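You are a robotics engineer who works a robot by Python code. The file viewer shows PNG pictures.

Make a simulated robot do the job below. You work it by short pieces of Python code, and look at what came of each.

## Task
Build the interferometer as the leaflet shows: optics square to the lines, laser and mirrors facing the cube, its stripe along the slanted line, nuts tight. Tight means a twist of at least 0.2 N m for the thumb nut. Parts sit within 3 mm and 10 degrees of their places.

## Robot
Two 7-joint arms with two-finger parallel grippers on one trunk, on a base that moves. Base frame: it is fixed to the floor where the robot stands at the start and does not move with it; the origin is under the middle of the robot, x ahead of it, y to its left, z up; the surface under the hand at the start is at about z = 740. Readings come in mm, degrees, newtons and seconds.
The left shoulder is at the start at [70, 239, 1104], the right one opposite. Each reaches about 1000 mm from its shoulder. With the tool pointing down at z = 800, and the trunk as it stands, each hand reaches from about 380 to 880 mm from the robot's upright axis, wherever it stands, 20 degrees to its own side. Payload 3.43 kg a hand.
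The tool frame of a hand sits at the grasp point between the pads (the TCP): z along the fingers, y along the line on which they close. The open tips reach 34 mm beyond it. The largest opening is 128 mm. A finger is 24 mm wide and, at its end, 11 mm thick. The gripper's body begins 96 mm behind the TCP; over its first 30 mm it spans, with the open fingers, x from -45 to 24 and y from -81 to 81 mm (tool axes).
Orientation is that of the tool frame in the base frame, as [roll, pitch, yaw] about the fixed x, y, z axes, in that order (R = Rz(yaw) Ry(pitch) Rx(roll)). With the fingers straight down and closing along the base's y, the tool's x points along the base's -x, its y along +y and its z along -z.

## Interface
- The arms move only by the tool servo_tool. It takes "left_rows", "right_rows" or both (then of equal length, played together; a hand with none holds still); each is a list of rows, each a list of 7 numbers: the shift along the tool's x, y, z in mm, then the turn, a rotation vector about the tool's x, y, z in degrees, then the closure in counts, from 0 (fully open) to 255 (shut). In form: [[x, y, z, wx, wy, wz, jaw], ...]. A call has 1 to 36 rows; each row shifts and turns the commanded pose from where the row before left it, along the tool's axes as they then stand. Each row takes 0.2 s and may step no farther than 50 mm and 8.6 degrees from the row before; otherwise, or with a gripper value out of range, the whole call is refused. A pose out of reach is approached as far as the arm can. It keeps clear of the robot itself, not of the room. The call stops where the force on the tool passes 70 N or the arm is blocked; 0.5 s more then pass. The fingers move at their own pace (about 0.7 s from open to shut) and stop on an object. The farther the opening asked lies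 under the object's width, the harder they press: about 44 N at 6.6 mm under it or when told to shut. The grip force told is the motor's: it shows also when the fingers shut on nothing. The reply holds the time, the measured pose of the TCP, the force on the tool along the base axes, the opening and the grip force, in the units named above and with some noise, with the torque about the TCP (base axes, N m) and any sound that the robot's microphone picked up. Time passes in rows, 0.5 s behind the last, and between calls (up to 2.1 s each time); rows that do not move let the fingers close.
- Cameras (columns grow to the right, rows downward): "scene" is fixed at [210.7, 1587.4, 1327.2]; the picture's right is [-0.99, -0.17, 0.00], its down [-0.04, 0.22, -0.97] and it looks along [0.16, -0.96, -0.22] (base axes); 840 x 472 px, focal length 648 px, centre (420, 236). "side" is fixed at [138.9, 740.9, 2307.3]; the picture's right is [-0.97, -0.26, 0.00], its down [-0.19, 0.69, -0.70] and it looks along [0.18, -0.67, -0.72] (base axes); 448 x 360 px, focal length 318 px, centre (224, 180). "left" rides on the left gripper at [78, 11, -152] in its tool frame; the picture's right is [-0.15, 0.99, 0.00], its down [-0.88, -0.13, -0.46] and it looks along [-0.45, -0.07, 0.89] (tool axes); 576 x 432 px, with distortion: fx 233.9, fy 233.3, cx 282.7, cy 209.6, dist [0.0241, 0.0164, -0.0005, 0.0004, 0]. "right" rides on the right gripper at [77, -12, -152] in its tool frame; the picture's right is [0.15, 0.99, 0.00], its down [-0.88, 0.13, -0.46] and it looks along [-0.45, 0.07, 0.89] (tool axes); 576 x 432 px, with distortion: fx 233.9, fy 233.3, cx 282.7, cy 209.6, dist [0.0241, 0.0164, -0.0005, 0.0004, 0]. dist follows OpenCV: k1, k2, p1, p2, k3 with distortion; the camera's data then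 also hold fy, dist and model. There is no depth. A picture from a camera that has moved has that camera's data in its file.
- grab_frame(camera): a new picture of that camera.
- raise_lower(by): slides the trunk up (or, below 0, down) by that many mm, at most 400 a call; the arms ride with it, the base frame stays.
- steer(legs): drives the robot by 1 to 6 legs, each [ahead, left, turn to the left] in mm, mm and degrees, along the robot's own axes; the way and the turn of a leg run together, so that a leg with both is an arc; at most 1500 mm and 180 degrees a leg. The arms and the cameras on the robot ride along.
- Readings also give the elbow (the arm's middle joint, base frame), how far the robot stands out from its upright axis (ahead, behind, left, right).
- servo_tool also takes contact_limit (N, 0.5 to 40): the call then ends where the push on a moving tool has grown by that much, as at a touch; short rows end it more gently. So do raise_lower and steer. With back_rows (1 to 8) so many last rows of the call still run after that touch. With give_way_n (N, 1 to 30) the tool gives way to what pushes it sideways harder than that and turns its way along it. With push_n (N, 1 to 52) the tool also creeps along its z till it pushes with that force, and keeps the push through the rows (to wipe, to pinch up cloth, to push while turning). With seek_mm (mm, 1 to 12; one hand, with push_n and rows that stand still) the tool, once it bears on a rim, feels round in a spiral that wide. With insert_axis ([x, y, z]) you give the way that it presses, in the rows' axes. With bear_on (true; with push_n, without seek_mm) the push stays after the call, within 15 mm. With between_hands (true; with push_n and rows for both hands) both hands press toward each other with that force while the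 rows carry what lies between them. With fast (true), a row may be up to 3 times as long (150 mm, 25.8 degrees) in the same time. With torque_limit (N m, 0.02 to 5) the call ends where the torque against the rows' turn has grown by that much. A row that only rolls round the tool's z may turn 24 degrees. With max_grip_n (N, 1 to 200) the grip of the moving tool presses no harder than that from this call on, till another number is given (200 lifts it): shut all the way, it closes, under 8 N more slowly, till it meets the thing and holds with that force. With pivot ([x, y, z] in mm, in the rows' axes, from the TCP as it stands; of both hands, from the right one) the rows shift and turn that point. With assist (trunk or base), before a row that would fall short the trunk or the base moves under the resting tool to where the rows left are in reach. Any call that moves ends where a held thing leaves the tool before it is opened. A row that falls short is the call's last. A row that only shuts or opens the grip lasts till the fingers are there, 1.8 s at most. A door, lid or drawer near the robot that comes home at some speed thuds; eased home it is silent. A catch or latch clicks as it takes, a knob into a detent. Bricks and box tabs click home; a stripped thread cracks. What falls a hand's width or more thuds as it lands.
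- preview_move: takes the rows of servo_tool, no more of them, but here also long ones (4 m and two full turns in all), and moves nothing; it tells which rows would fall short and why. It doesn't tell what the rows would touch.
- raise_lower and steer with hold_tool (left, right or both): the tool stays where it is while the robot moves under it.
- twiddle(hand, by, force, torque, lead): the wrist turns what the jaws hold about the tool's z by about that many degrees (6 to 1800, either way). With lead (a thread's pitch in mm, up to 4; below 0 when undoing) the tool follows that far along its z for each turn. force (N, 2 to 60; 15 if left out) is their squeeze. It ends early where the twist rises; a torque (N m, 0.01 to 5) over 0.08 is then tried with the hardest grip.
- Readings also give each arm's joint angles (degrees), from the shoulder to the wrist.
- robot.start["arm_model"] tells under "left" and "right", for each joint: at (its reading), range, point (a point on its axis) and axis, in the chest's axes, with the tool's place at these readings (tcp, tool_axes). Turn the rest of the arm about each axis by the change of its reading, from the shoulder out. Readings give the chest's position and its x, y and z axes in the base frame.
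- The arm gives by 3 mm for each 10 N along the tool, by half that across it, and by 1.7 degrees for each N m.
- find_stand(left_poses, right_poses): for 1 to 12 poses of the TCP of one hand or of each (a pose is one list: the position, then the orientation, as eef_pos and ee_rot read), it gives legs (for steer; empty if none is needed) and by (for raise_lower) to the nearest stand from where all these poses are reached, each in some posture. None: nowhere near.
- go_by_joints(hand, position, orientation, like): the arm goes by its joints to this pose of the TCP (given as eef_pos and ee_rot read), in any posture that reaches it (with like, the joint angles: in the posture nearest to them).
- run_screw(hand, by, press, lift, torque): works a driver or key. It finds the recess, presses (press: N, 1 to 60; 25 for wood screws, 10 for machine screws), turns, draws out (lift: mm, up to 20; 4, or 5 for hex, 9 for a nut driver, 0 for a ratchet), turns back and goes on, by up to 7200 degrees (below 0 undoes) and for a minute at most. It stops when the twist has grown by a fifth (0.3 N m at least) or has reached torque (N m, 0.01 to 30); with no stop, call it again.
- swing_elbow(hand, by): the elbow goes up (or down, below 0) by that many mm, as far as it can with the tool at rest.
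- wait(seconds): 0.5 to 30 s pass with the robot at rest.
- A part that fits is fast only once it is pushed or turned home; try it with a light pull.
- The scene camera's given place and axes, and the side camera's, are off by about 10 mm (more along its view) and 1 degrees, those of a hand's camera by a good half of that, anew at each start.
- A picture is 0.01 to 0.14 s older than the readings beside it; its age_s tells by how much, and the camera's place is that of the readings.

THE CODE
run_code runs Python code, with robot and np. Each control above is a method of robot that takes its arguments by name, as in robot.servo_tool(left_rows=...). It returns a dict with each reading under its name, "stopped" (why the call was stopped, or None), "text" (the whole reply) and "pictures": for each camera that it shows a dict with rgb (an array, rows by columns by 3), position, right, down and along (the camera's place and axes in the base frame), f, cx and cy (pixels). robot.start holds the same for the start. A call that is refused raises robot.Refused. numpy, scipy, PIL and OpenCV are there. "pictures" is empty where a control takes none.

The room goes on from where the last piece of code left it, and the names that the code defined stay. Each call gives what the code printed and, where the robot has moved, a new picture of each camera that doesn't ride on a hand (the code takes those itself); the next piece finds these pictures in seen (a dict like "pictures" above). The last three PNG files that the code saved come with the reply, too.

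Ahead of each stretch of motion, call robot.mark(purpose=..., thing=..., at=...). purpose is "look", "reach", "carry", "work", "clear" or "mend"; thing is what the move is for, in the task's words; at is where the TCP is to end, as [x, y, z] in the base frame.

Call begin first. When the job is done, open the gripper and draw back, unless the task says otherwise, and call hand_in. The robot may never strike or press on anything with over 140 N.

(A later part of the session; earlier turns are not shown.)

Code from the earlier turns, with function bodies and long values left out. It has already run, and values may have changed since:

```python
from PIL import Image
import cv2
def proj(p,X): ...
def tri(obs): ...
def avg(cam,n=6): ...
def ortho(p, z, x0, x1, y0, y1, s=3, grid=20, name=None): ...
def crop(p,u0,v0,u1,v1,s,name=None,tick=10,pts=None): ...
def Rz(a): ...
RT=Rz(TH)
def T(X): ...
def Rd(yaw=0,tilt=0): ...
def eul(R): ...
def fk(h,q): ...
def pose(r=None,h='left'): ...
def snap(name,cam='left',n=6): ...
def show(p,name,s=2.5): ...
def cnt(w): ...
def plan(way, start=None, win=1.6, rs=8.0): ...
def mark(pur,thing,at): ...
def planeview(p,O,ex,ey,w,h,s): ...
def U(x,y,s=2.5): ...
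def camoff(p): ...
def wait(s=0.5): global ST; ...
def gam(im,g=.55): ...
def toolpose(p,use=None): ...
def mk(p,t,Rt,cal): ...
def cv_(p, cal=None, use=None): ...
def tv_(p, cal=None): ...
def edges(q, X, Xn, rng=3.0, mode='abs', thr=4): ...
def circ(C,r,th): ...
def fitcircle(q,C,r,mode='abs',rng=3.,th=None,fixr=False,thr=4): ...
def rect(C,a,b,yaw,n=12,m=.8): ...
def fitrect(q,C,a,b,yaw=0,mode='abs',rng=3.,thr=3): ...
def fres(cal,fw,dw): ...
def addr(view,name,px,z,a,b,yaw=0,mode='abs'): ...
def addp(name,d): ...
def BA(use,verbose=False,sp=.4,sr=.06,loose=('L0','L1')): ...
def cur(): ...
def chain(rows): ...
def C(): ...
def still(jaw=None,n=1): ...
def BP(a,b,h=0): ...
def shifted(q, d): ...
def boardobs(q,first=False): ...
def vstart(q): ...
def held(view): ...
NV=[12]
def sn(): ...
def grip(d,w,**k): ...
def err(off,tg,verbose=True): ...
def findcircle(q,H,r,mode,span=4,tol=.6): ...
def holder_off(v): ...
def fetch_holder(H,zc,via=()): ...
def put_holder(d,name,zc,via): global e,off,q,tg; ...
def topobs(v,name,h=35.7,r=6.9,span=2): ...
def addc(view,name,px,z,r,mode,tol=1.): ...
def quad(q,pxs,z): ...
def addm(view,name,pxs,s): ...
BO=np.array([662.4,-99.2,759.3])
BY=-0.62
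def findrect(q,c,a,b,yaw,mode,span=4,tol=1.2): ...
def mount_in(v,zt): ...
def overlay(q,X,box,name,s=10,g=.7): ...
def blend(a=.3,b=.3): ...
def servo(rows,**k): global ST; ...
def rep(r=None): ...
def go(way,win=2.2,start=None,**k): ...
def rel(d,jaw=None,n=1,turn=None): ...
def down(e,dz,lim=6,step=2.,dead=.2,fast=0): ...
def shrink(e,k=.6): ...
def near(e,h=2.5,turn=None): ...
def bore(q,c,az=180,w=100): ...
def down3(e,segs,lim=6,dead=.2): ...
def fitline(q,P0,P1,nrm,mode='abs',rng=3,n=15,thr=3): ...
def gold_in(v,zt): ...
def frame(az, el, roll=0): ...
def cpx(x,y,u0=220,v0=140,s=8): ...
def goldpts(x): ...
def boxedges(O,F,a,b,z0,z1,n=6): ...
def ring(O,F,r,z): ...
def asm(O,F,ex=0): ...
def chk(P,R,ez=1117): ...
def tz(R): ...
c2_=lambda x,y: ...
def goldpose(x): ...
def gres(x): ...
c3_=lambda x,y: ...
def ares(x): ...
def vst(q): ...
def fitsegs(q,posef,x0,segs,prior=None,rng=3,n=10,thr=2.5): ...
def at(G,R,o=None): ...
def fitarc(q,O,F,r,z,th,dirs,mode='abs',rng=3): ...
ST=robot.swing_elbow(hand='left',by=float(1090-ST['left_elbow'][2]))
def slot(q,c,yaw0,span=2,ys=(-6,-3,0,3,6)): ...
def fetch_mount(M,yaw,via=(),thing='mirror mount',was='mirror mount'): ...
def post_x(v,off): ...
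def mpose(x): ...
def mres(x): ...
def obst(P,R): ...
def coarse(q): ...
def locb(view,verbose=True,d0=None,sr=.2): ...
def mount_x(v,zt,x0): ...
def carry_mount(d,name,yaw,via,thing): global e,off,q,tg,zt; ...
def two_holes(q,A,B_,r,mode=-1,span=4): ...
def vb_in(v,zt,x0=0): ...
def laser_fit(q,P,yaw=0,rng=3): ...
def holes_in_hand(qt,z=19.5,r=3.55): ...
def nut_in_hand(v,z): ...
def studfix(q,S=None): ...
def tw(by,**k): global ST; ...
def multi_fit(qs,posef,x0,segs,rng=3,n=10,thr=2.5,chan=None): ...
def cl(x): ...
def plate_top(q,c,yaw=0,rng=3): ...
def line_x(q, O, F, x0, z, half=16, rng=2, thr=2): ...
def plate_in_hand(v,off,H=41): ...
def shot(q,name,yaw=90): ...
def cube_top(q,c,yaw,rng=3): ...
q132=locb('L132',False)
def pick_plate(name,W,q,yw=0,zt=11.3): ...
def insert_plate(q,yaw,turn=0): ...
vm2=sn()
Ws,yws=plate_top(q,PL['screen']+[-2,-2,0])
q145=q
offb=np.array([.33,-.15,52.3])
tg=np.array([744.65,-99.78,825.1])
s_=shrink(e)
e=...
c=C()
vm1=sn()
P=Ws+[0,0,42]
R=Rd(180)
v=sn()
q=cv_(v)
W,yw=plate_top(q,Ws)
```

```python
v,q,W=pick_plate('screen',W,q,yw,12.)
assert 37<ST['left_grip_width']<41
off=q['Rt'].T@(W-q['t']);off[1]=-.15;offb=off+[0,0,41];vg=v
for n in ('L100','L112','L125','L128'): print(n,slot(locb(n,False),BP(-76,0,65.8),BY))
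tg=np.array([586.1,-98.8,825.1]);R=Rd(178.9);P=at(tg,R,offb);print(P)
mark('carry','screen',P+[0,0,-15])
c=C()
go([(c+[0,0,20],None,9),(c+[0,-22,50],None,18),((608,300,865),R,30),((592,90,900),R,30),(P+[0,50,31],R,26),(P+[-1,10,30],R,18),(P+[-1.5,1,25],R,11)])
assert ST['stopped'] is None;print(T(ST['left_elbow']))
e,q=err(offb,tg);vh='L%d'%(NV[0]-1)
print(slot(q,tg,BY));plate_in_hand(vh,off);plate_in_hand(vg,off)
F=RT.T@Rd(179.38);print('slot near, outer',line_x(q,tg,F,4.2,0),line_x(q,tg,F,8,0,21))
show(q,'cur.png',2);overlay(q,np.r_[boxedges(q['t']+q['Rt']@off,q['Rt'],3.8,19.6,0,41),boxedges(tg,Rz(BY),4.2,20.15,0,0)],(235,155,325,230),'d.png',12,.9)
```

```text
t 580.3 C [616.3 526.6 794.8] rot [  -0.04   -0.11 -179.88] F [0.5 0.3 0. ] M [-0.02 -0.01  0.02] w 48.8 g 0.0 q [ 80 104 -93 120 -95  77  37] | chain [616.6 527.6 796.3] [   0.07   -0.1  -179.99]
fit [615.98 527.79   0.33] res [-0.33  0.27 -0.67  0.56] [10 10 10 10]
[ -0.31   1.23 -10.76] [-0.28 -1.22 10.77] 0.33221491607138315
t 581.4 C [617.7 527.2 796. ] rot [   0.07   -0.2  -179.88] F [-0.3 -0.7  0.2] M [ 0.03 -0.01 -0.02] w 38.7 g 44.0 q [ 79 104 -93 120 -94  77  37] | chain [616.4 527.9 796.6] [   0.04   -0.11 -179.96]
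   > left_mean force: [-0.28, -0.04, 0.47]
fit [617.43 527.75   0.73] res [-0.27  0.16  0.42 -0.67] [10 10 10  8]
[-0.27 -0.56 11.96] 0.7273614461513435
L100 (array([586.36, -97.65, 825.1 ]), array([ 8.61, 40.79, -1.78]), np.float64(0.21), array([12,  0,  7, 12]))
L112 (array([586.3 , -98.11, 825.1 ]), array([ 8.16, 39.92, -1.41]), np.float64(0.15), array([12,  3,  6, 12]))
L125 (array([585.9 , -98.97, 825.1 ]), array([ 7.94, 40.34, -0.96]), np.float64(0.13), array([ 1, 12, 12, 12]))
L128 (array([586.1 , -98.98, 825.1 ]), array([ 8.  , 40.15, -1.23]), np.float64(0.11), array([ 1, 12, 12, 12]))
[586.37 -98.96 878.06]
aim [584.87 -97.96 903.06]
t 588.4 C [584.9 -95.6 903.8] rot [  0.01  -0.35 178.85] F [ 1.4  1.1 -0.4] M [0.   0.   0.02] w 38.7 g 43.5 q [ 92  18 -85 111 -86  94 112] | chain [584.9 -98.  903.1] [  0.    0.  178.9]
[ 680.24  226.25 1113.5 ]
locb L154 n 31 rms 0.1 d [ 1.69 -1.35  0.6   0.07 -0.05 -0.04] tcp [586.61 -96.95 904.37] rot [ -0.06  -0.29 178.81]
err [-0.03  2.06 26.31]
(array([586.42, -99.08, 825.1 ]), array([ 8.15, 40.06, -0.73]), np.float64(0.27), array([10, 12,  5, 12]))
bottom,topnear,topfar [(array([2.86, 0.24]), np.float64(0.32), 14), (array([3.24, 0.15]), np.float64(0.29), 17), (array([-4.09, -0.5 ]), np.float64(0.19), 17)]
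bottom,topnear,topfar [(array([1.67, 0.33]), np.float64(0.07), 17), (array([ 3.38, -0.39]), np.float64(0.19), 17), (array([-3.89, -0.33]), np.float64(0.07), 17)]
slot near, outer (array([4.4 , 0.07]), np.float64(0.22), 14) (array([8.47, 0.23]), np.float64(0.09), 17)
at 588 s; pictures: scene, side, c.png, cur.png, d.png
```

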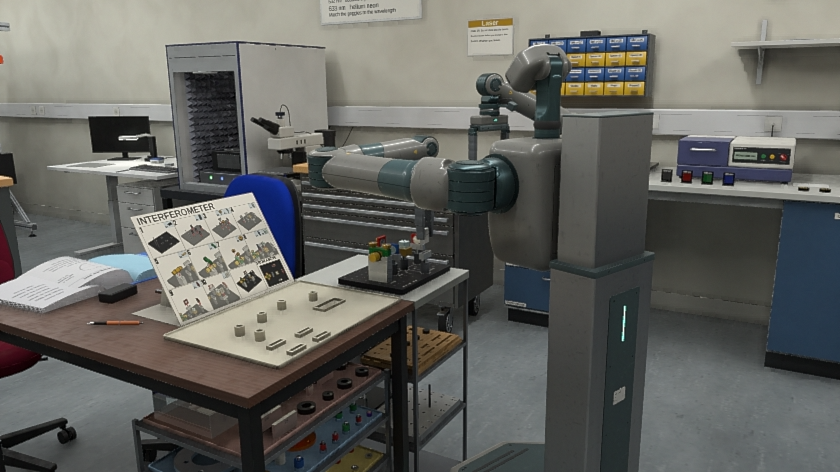

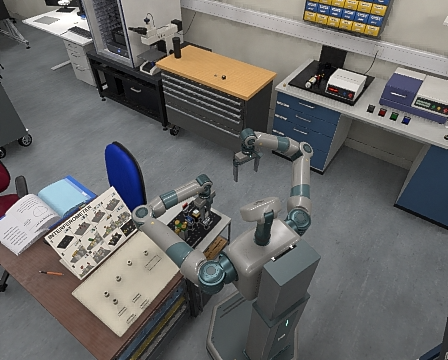

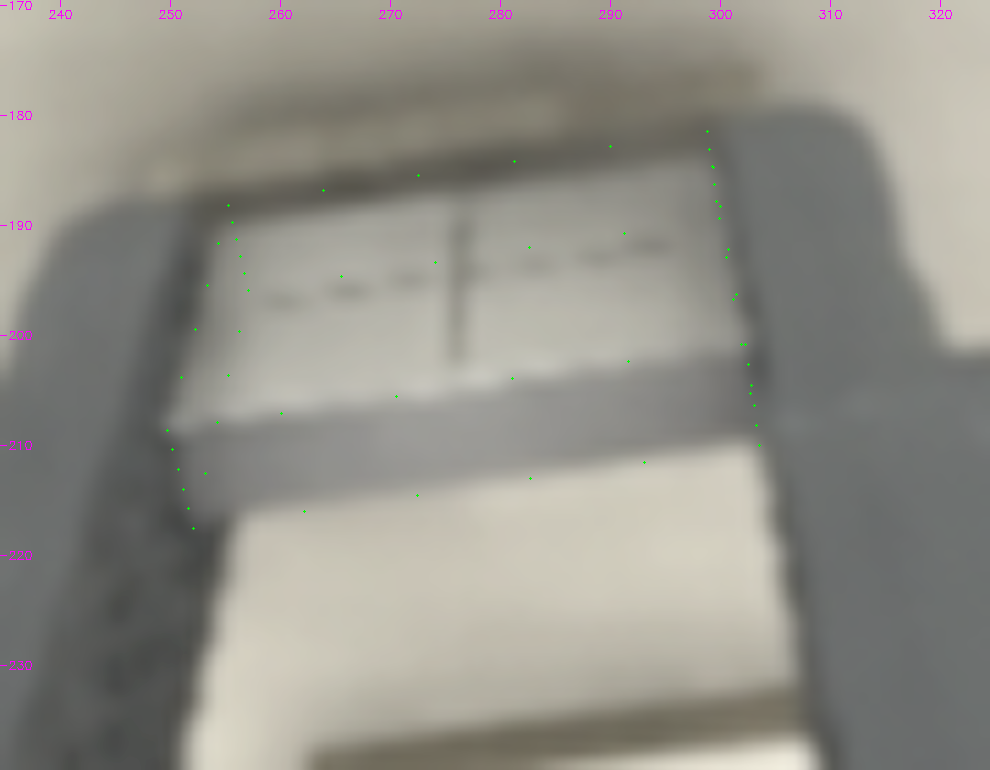

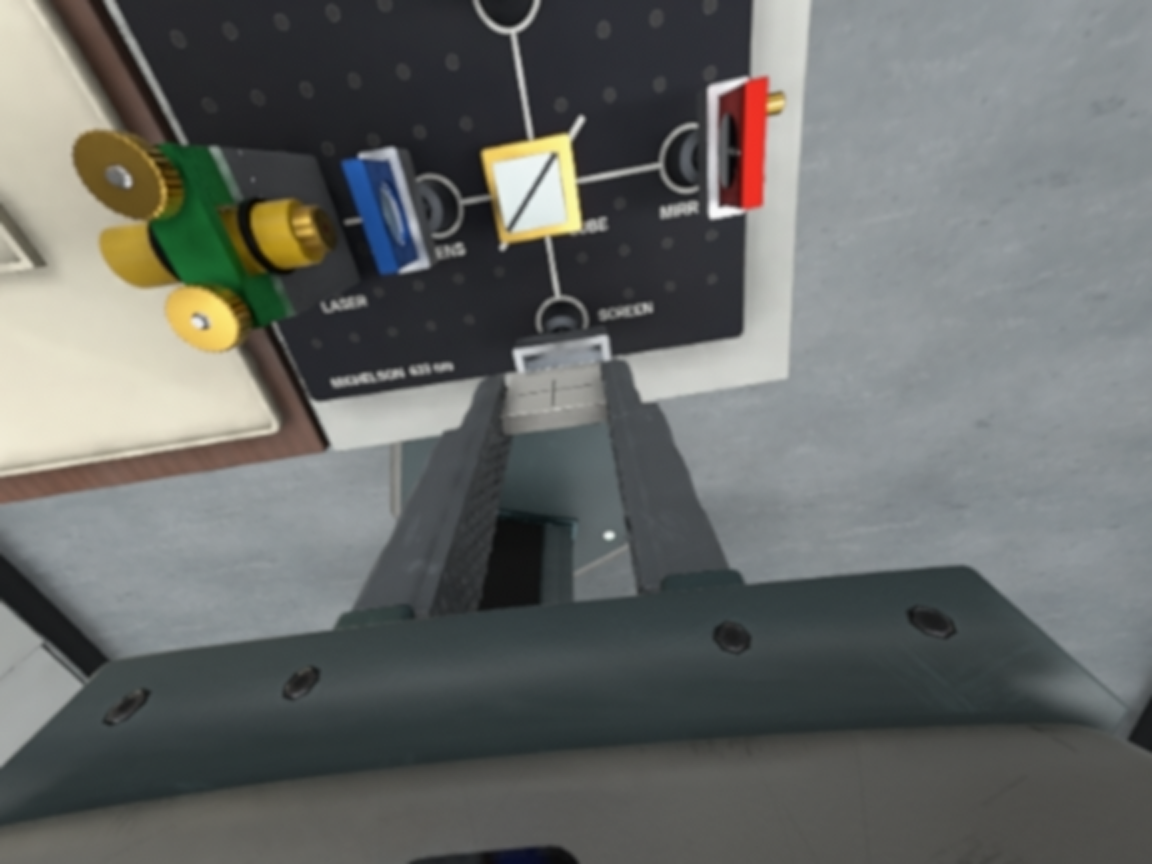

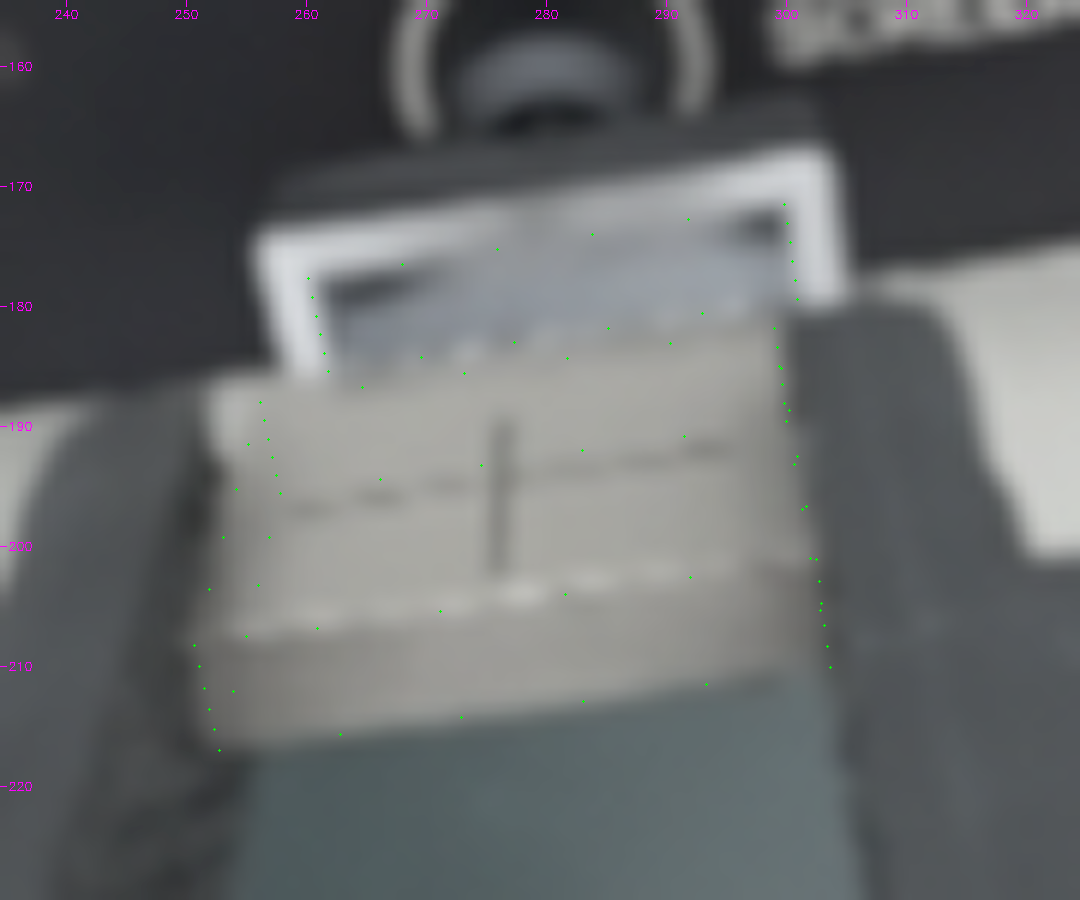

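```python
q154=q
offb=np.array([.38,-.15,53.4]);tg=np.array([586.2,-99.05,825.1])
e,q=insert_plate(q,0,0)
```

```text
[ 0.52  2.3  25.87]
t 589.5 C [581.8 -99.1 882.4] rot [ -0.03  -0.31 178.77] F [-0.7 -0.6 -0.1] M [ 0.03 -0.02  0.02] w 38.7 g 43.7 q [ 90  17 -86 111 -89  93 112] | chain [584.5 -99.  880.2] [  0.    -0.09 178.89]
locb L155 n 26 rms 0.07 d [ 3.17  0.5  -0.37  0.02 -0.03  0.03] tcp [584.99 -98.56 882.05] rot [ -0.04  -0.27 178.8 ]
err [-1.08  0.68  3.55]
t 591.8 C [ 585.9 -100.5  878.4] rot [ -0.08  -0.18 178.85] F [ 0.7 -0.6 -0.2] M [-0.03 -0.    0.01] w 38.7 g 43.9 q [ 90  17 -87 111 -89  93 112] | chain [584.3 -99.3 859.3] [ -0.    -0.14 178.86]
   > stopped in row 9 (left hand): the force on the tool changed by as much as was asked; the commanded pose now lies on the row's line, as far along as the tool got
locb L156 n 25 rms 0.08 d [ 1.46  0.78 -1.51  0.03  0.21 -0.03] tcp [587.37 -99.73 876.85] rot [ -0.1   -0.38 178.82]
err [ 1.2  -0.44 -1.65]
at 592 s; pictures: scene, side, c.png, d.png
```

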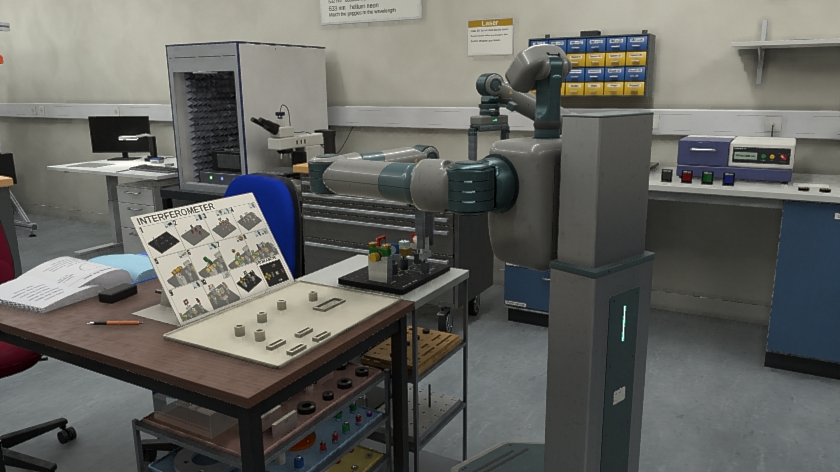

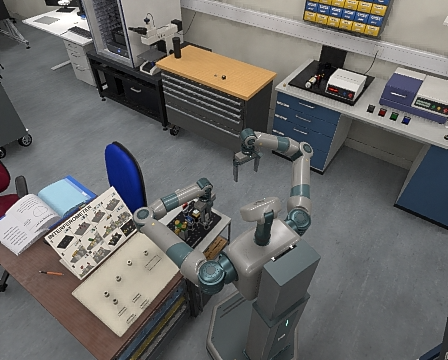

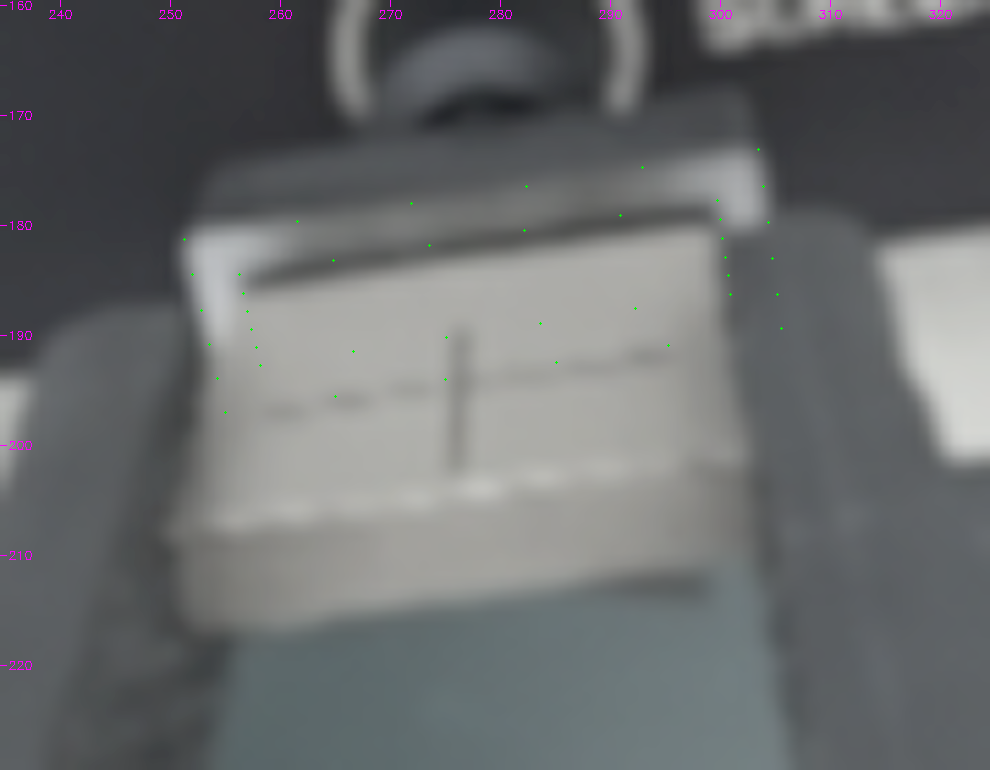

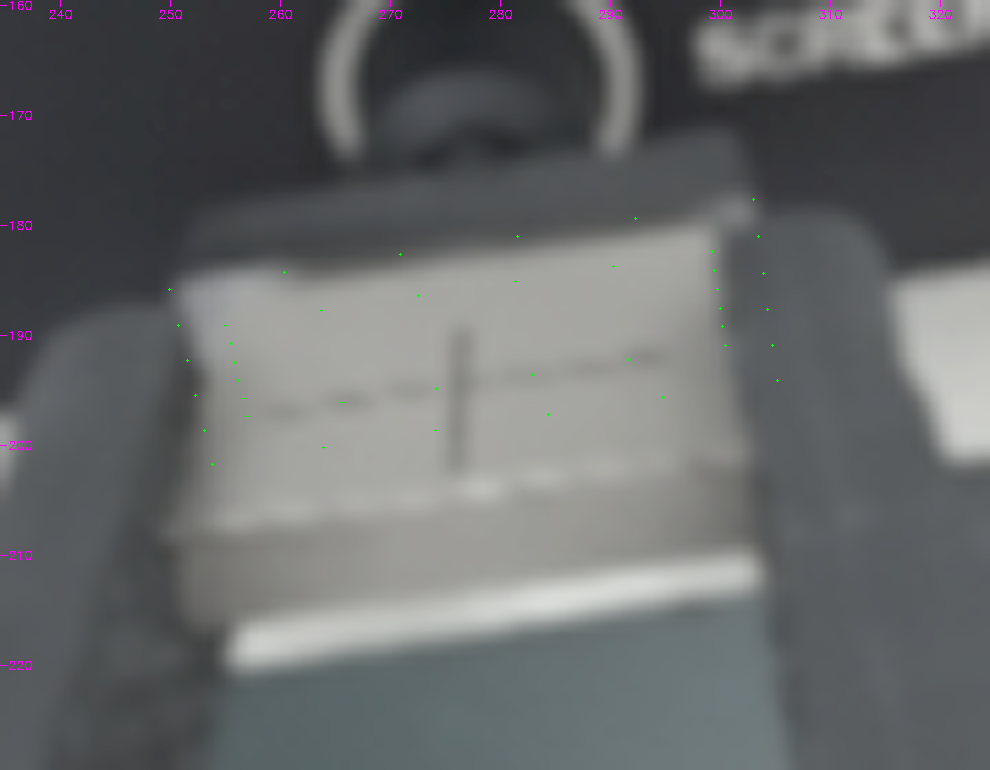

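```python
zb=(q['Rt'].T@(tg-q['t']))[2];print(zb)
qt=tv_('L155');r=line_x(qt,np.zeros(3),np.eye(3),4.6,zb,rng=1.2);print(r)
xe=r[0][0];print('edge now',q['t']+q['Rt']@[xe,0,zb]-tg)
print(line_x(q,tg+[0,0,-18],F,8,0,21),line_x(q154,tg+[0,0,-18],F,8,0,21),line_x(locb('L155',False),tg+[0,0,-18],F,8,0,21))
print(line_x(locb('L155',False),tg,F,4.3,0,16,1.))
```

```text
51.75515601828706
(array([ 5.72, -0.3 ]), np.float64(0.06), 17)
edge now [ 6.55 -0.71 -0.04]
(array([8.26, 0.31]), np.float64(0.24), 17) (array([7.91, 0.78]), np.float64(0.24), 15) (array([7.87, 0.52]), np.float64(0.21), 16)
(array([4.9 , 0.58]), np.float64(0.09), 16)
at 592 s; pictures: none, as the robot has not moved
```

```python
offb=np.array([1.8,-.15,51.75]);e=q['t']+q['Rt']@offb-tg;print(e)
mark('mend','screen',q['t']+[-e[0],-e[1],-14])
s_=shrink(e);servo(rel((0,0,1.8))+rel((-s_[0],-s_[1],.2)));assert ST['stopped'] is None
e,q=err(offb,tg);shot(q,'c.png',0)
if abs(e[0])<.75 and abs(e[1])<1.:
    down3(shrink(e),[(e[2]+2,.9),(8,2.),(5.5,1.1)],3.5,dead=.45)
    e,q=err(offb,tg);shot(q,'d.png',0)
```

```text
[ 2.63 -0.48 -0.01]
t 592.7 C [583.  -99.3 877.8] rot [  0.04  -0.26 178.89] F [-0.8  0.1 -0.1] M [-0.02  0.02 -0.01] w 38.7 g 43.5 q [ 90  17 -87 111 -89  93 112] | chain [ 583.9 -100.1  880.4] [ -0.02  -0.15 178.86]
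locb L157 n 27 rms 0.08 d [ 1.45  0.72  0.17  0.03  0.02 -0.09] tcp [584.49 -98.58 877.93] rot [  0.01  -0.29 178.81]
err [-0.17  0.58  1.07]
t 596.4 C [583.  -99.7 863.3] rot [ -0.02  -0.3  178.75] F [0.5 0.2 0.4] M [ 0.03 -0.01  0.  ] w 38.7 g 43.9 q [ 88  17 -88 111 -91  92 112] | chain [583.6 -99.9 862.5] [ -0.01  -0.18 178.87]
   > stopped in row 14 (left hand): the force on the tool changed by as much as was asked; the commanded pose now lies on the row's line, as far along as the tool got
locb L158 n 25 rms 0.09 d [ 1.79  0.19 -0.52  0.05  0.01  0.06] tcp [584.83 -99.48 862.79] rot [ -0.06  -0.31 178.81]
err [  0.15  -0.26 -14.07]
at 596 s; pictures: scene, side, c.png, d.png
```

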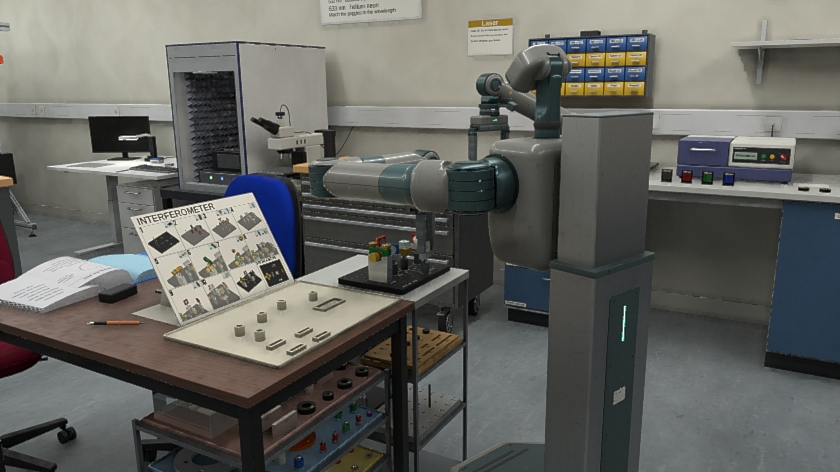

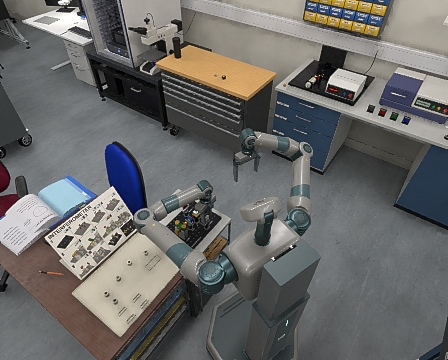

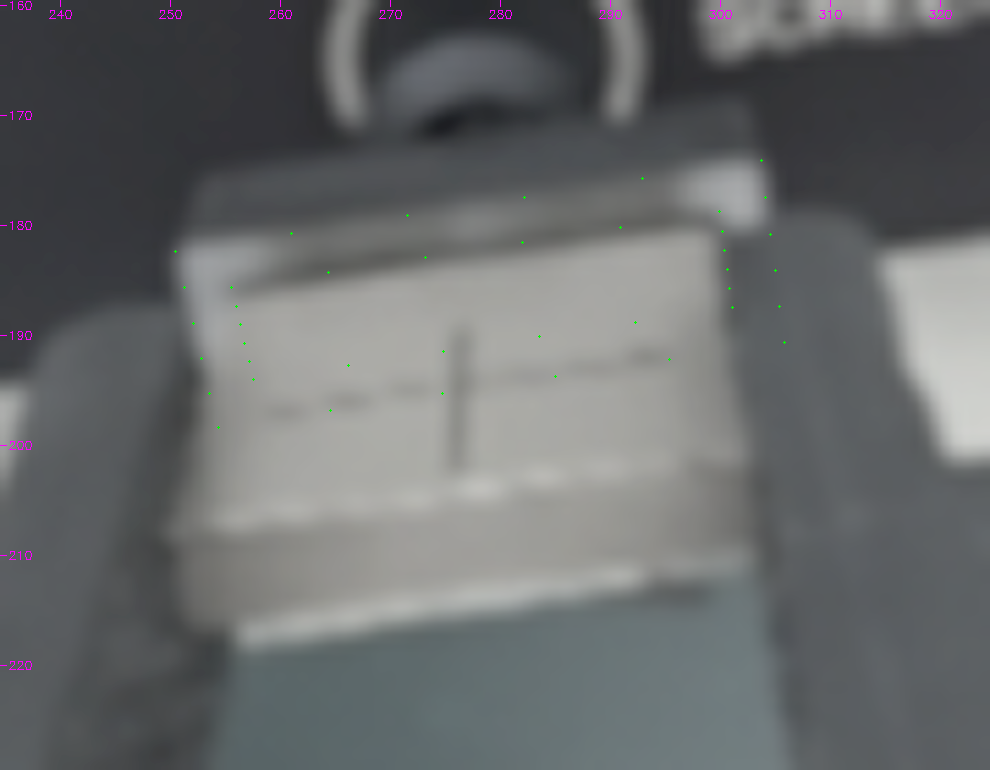

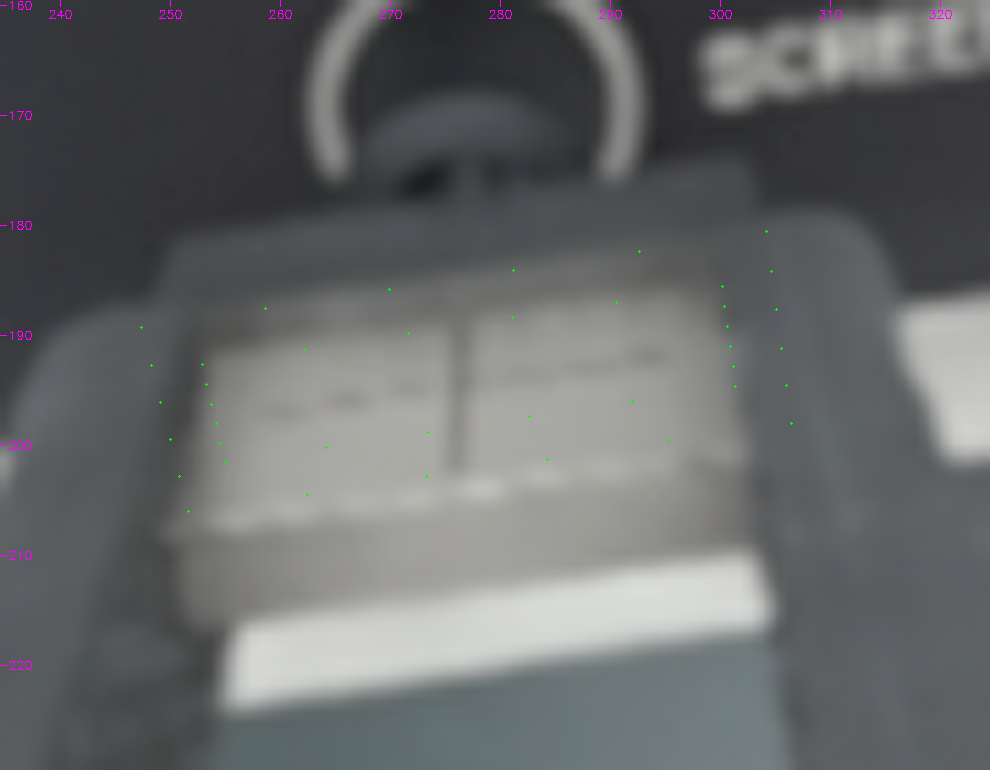

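```python
c=C();P=np.array([618,-75,985.]);mark('clear','screen',P)
servo(still(cnt(51)))
go([(c+[0,0,50],None,16,cnt(51)),(P,None,24,cnt(128))])
assert ST['stopped'] is None
v=sn();qf=locb(v);show(qf,'cur.png',2)
im=ortho(qf,851.5,560,780,-220,90,4,0)
def px(X): return (int((90-X[1])*4),int((780-X[0])*4))
for (a,b,ha,hb) in ((0,60,19.5,3.7),(82,0,3.7,19.5),(0,-82,19.5,3.7),(-76,0,3.7,19.5),(0,0,12,12)):
    cv2.polylines(im,[np.array([px(BP(a+i*ha,b+j*hb)) for i,j in ((1,1),(1,-1),(-1,-1),(-1,1))])],True,(0,255,0),1)
Image.fromarray(im).save('c.png')
p=avg('scene'); Image.fromarray(crop(p,330,220,460,300,8,tick=0)).save('d.png')
```

```text
t 596.9 C [582.7 -99.  863.4] rot [ -0.09  -0.34 178.75] F [-0.  -0.2 -0.8] M [-0.04  0.04 -0.02] w 50.6 g 0.0 q [ 88  17 -88 111 -91  92 112] | chain [583.  -99.7 863.3] [ -0.01  -0.21 178.84]
   > left_mean force: [0.19, 0.16, -0.19]
aim [618. -75. 985.]
t 599.2 C [617.4 -71.5 984.8] rot [ -0.08  -0.34 178.71] F [ 0.4 -1.3 -1. ] M [ 0.02 -0.    0.03] w 127.7 g 0.0 q [ 98  21 -80 107 -79 100 106] | chain [618. -75. 985.] [ -0.03  -0.24 178.81]
locb L159 n 35 rms 0.08 d [ 1.9  -0.88  0.48  0.05  0.05  0.02] tcp [619.34 -72.4  985.26] rot [ -0.13  -0.39 178.74]
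at 599 s; pictures: scene, side, cur.png, c.png, d.png
```

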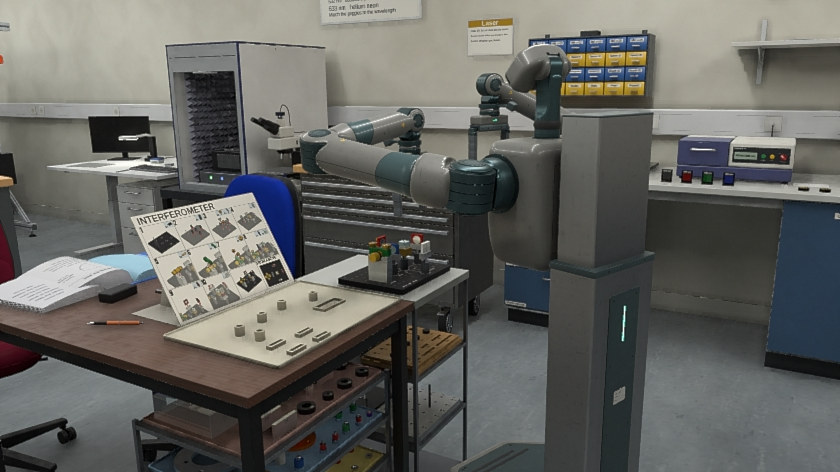

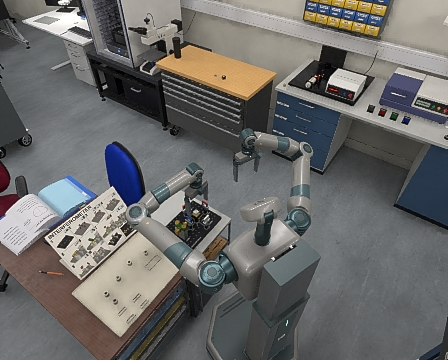

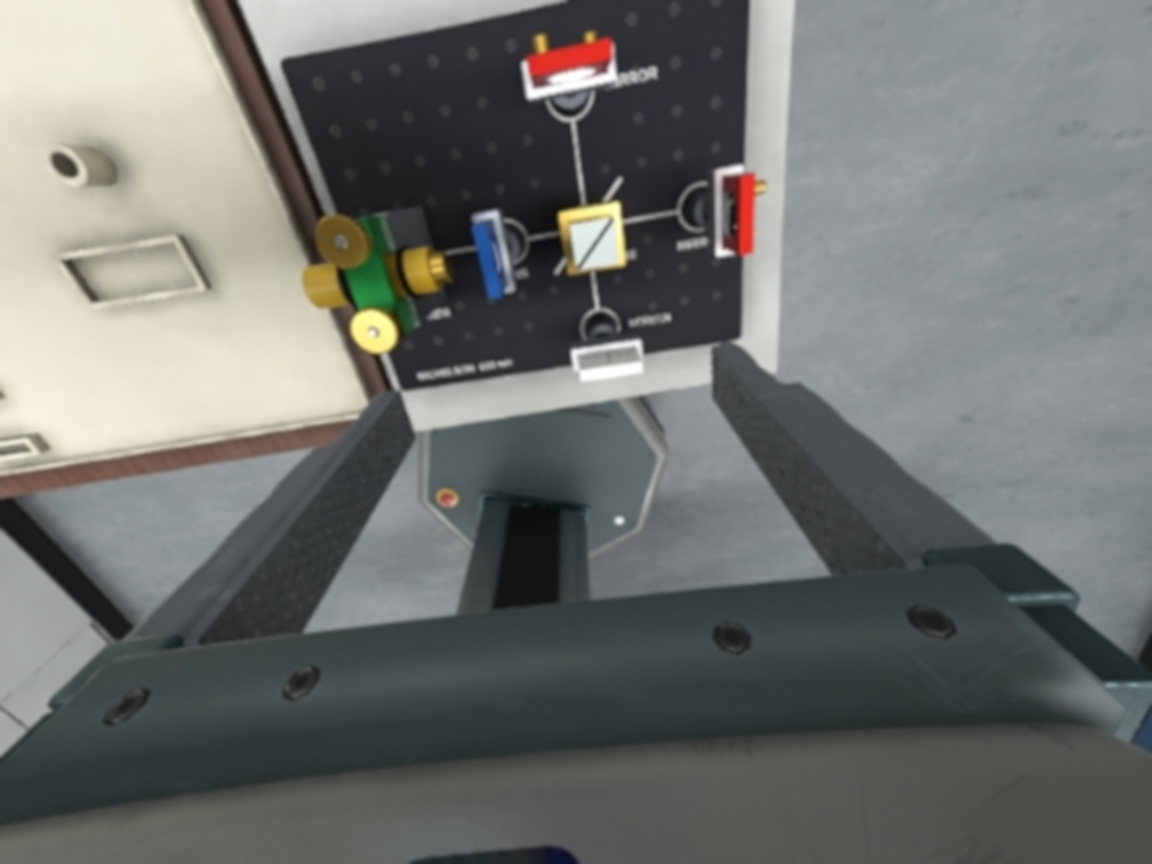

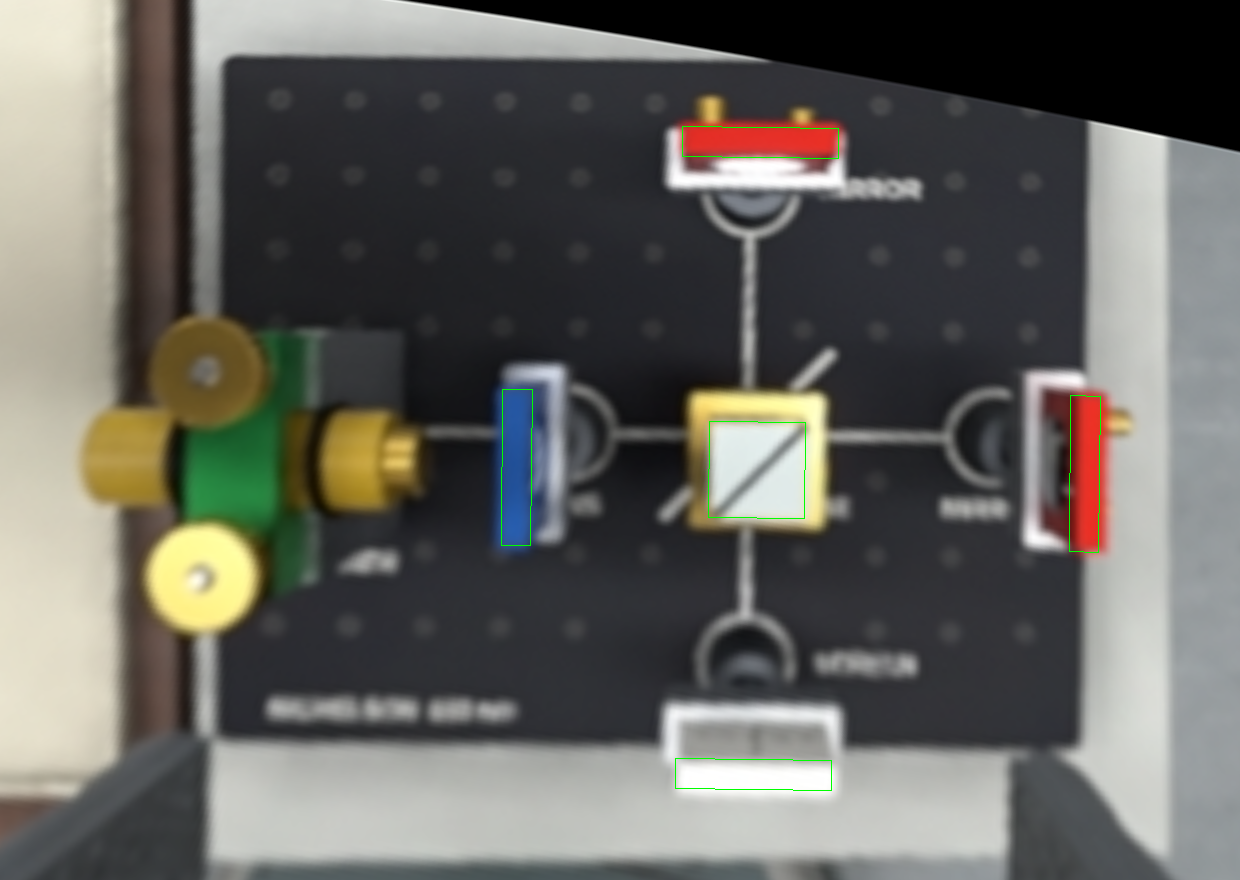

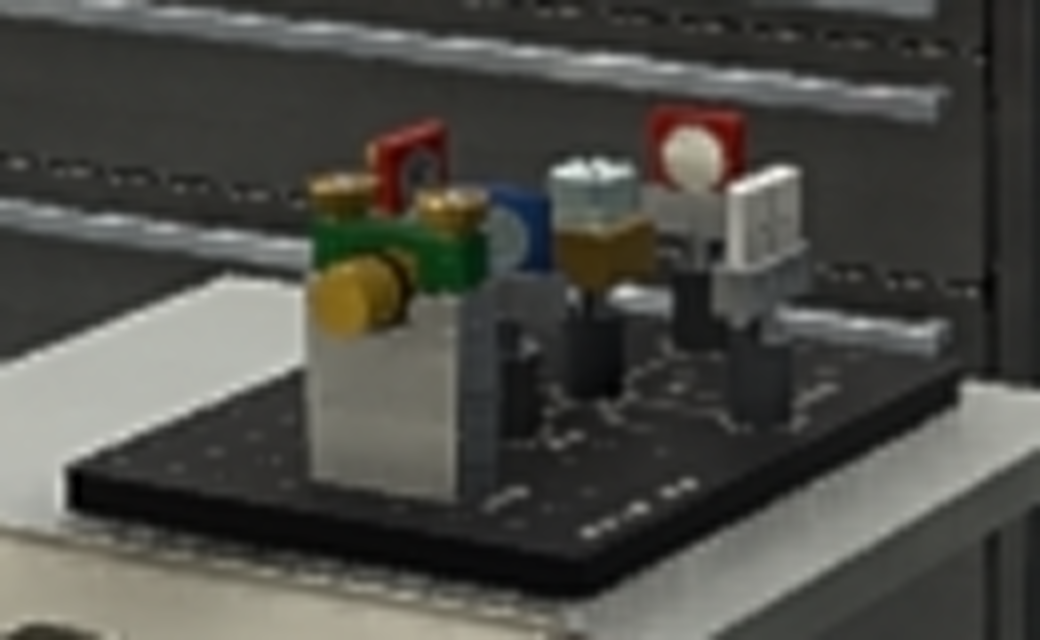

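```python
toB=lambda X:(Rz(BY).T@(np.array(X)-BO)).round(1)
for k,(a,b,y) in dict(lens=(0,60,90),m1=(82,0,0),m2=(0,-82,90),screen=(-76,0,0)).items():
    Wp,yw=plate_top(qf,BP(a,b,94),y+BY,2);print(k,toB(Wp)-[a,b,0],round(yw-y-BY,1))
ob=[]
for qq in (qf,q154,q145,locb('L138',False)):
    Wp,yw=cube_top(qq,BP(0,-.7,89.5),BY,2);ob.append((qq,proj(qq,Wp)[0]));print('cube',toB(Wp),round(yw-BY,1))
X,r=tri(ob);print('cube top',toB(X),r)
for k,(a,b,y),vs in (('lens',(0,60,90),(qf,q154,q132,locb('L128',False))),('m2',(0,-82,90),(qf,q154,q145,locb(vm2,False))),('m1',(82,0,0),(qf,locb(vm1,False)))):
    ob=[(qq,proj(qq,plate_top(qq,BP(a,b,93.5),y+BY,2)[0])[0]) for qq in vs];X,r=tri(ob);print('==',k,toB(X),r)
q114=cv_('L114');src=np.float32([[136,176],[219,165],[238,42],[133,-15]]);dst=np.float32([[40,40],[40,500],[680,500],[680,40]])
A=cv2.warpPerspective(q114['rgb'],cv2.getPerspectiveTransform(src,dst),(720,540),flags=cv2.INTER_CUBIC)
Image.fromarray(np.hstack([A,cv2.resize(ortho(qf,835,550,790,-230,90,3,0),(720,540))])).save('c.png')
```

```text
fit [663.25 -38.8   89.73] res [ 0.19 -0.38 -0.28  0.99] [10  9 10  9]
lens [ 0.2  0.4 94. ] 0.3
fit [ 744.95 -100.63   -0.15] res [ 0.13 -0.64 -0.4   0.79] [10  8 10 10]
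m1 [ 0.6 -0.5 94. ] 0.5
fit [ 662.34 -182.31   89.07] res [-0.23  0.21 -0.06  0.09] [10 10 10 10]
m2 [ 0.8 -1.1 94. ] -0.3
fit [585.87 -99.14  -1.11] res [ 0.15 -0.16 -0.06  0.06] [10 10 10 10]
screen [-0.5 -0.8 94. ] -0.5
fit [661.19 -99.92  -2.15] res [ 0.2  -0.33  0.04 -0.08] [ 9 10 10  4]
cube [-1.2 -0.7 89.5] -1.5
fit [661.67 -99.97  -0.37] res [-0.3   0.47  0.48 -0.5 ] [10 10 10 10]
cube [-0.7 -0.8 89.5] 0.3
fit [662.05 -99.69   0.4 ] res [ 0.26 -0.32 -0.17  0.18] [10 10 10 10]
cube [-0.3 -0.5 89.5] 1.0
fit [ 662.1  -100.22   -0.56] res [ 0.13 -0.23 -0.25  0.23] [10 10 10 10]
cube [-0.3 -1.  89.5] 0.1
cube top [-0.7 -0.7 89.2] [array([-0.1, -0.5]), array([-0.1,  0. ]), array([0.2, 0.1]), array([0.4, 0. ])]
fit [663.14 -38.7   89.65] res [ 0.19 -0.39 -0.26  1.03] [10  9 10  8]
fit [663.42 -38.55  89.45] res [-0.02  0.01 -0.39  0.3 ] [10  8 10  9]
fit [662.97 -38.59  89.84] res [ 0.1  -0.13 -0.33  0.35] [10  9 10 10]
fit [663.49 -38.24  89.59] res [-0.09  0.07  0.28 -0.41] [10  9 10 10]
== lens [ 0.3 60.3 94.6] [array([-0. , -0.1]), array([-0. ,  0.1]), array([-0.1,  0.1]), array([-0. , -0.2])]
fit [ 662.28 -182.47   89.1 ] res [-0.22  0.2  -0.09  0.12] [10 10 10 10]
fit [ 662.11 -182.53   89.17] res [-0.22  0.21  0.26 -0.2 ] [10 10 10 10]
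fit [ 661.72 -182.25   89.5 ] res [-0.2   0.19  0.14 -0.06] [10 10 10  9]
fit [ 662.42 -181.73   89.21] res [ 0.09 -0.14  0.04 -0.03] [ 9 10 10 10]
== m2 [  0.8 -83.   94.3] [array([-0.1,  0.1]), array([-0.2, -0.2]), array([0.2, 0. ]), array([ 0.1, -0. ])]
fit [ 745.03 -100.65   -0.15] res [ 0.13 -0.66 -0.44  0.83] [10  8 10 10]
fit [744.47 -99.86  -0.35] res [ 0.28 -0.26 -0.01  0.01] [10 10 10 10]
== m1 [82.5 -0.2 94.6] [array([-0.3, -0. ]), array([0.4, 0. ])]
at 599 s; pictures: c.png
```

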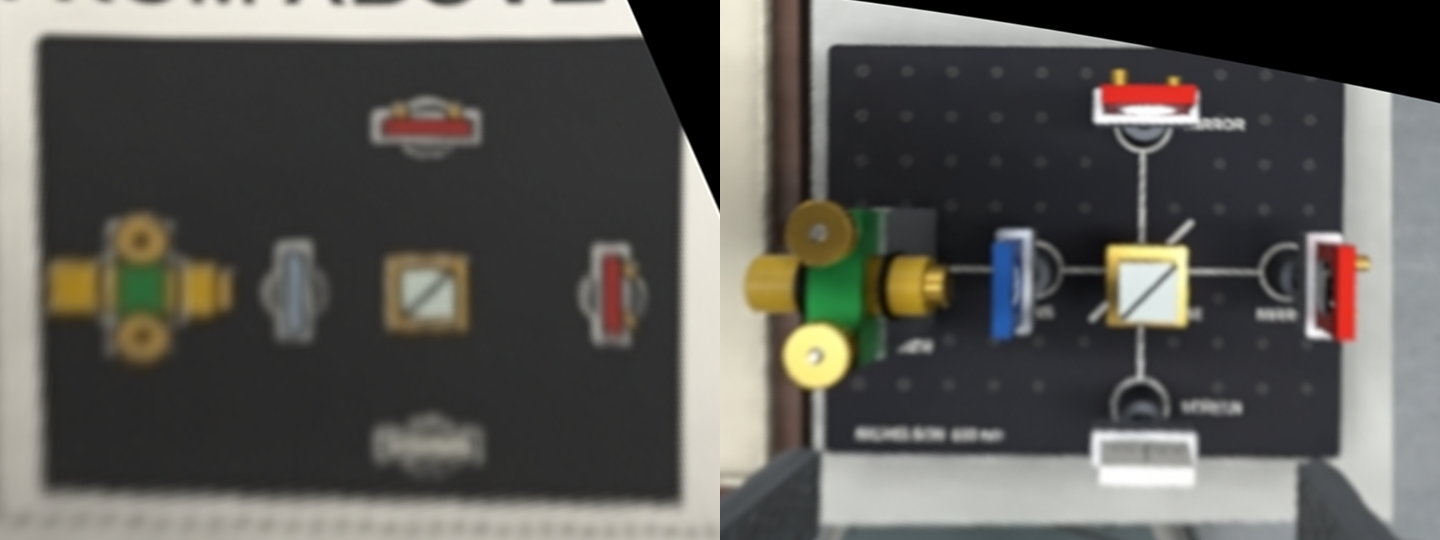

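```python
P=np.array([590,-60,1045.]);mark('clear','interferometer',P)
go([(P,None,22,0)]);assert ST['stopped'] is None
v=sn();show(cv_(v),'cur.png',2)
```

```text
aim [ 590.  -60. 1045.]
t 600.7 C [ 589.   -59.1 1042.8] rot [ -0.1   -0.17 178.8 ] F [-0.4  0.1 -0.1] M [-0.04  0.02  0.02] w 127.7 g 0.1 q [106  22 -80 110 -71 100 109] | chain [ 590.  -60. 1045.] [ -0.04  -0.27 178.79]
at 601 s; pictures: scene, side, cur.png
```

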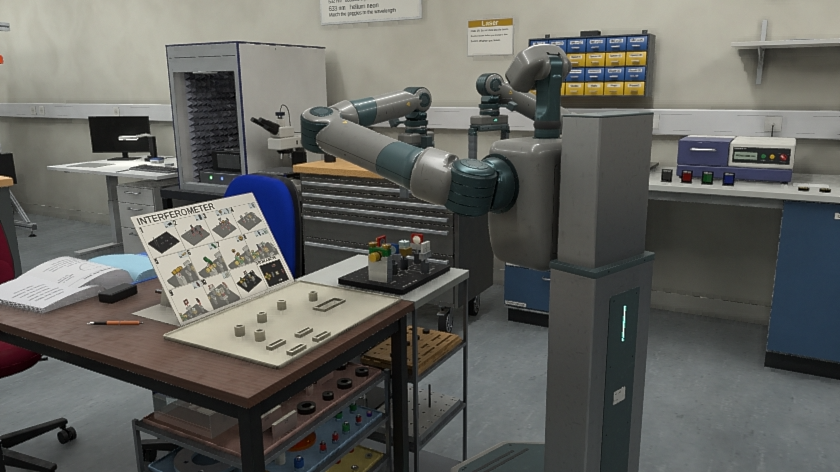

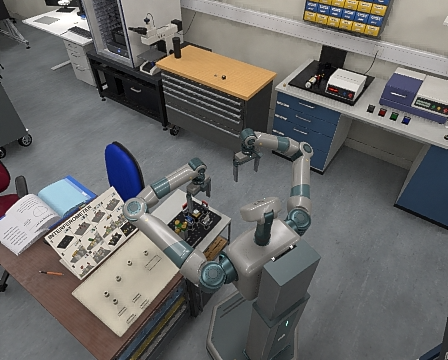

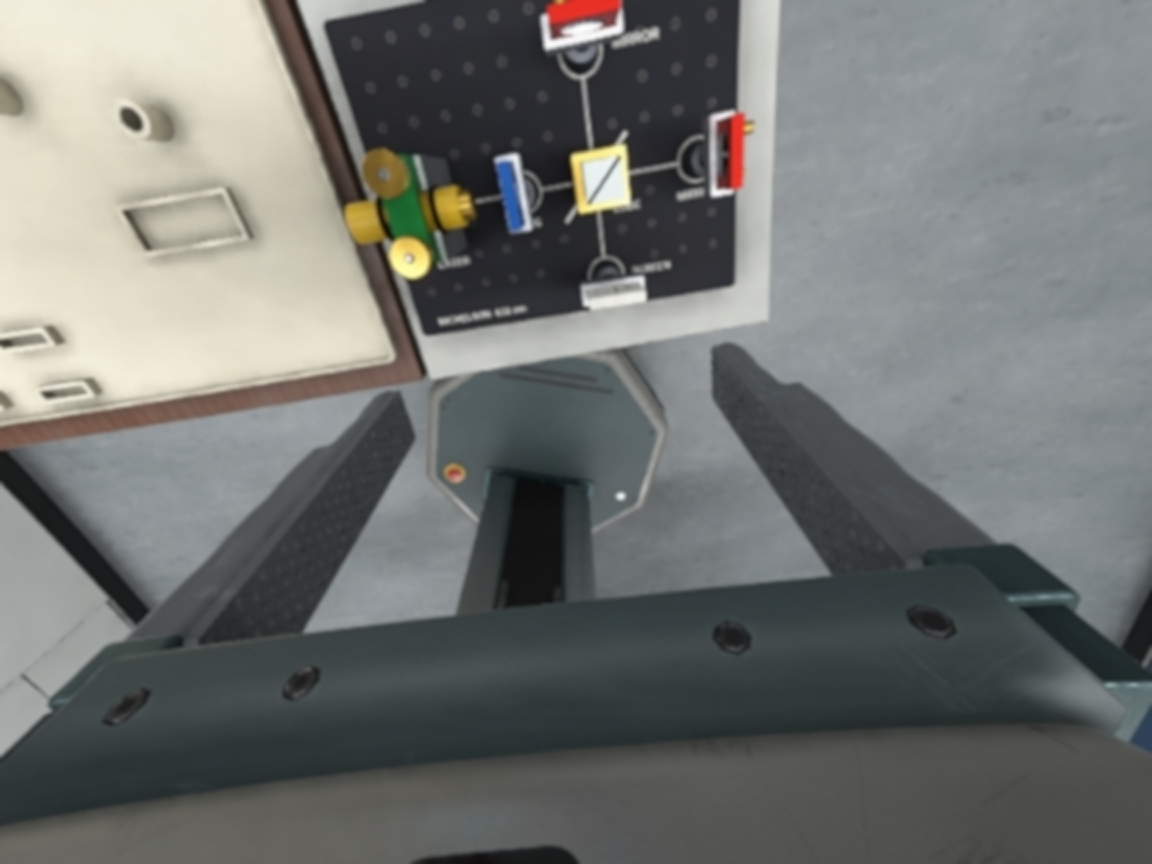

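Request:
hand_in()

```text
Handed in.
```

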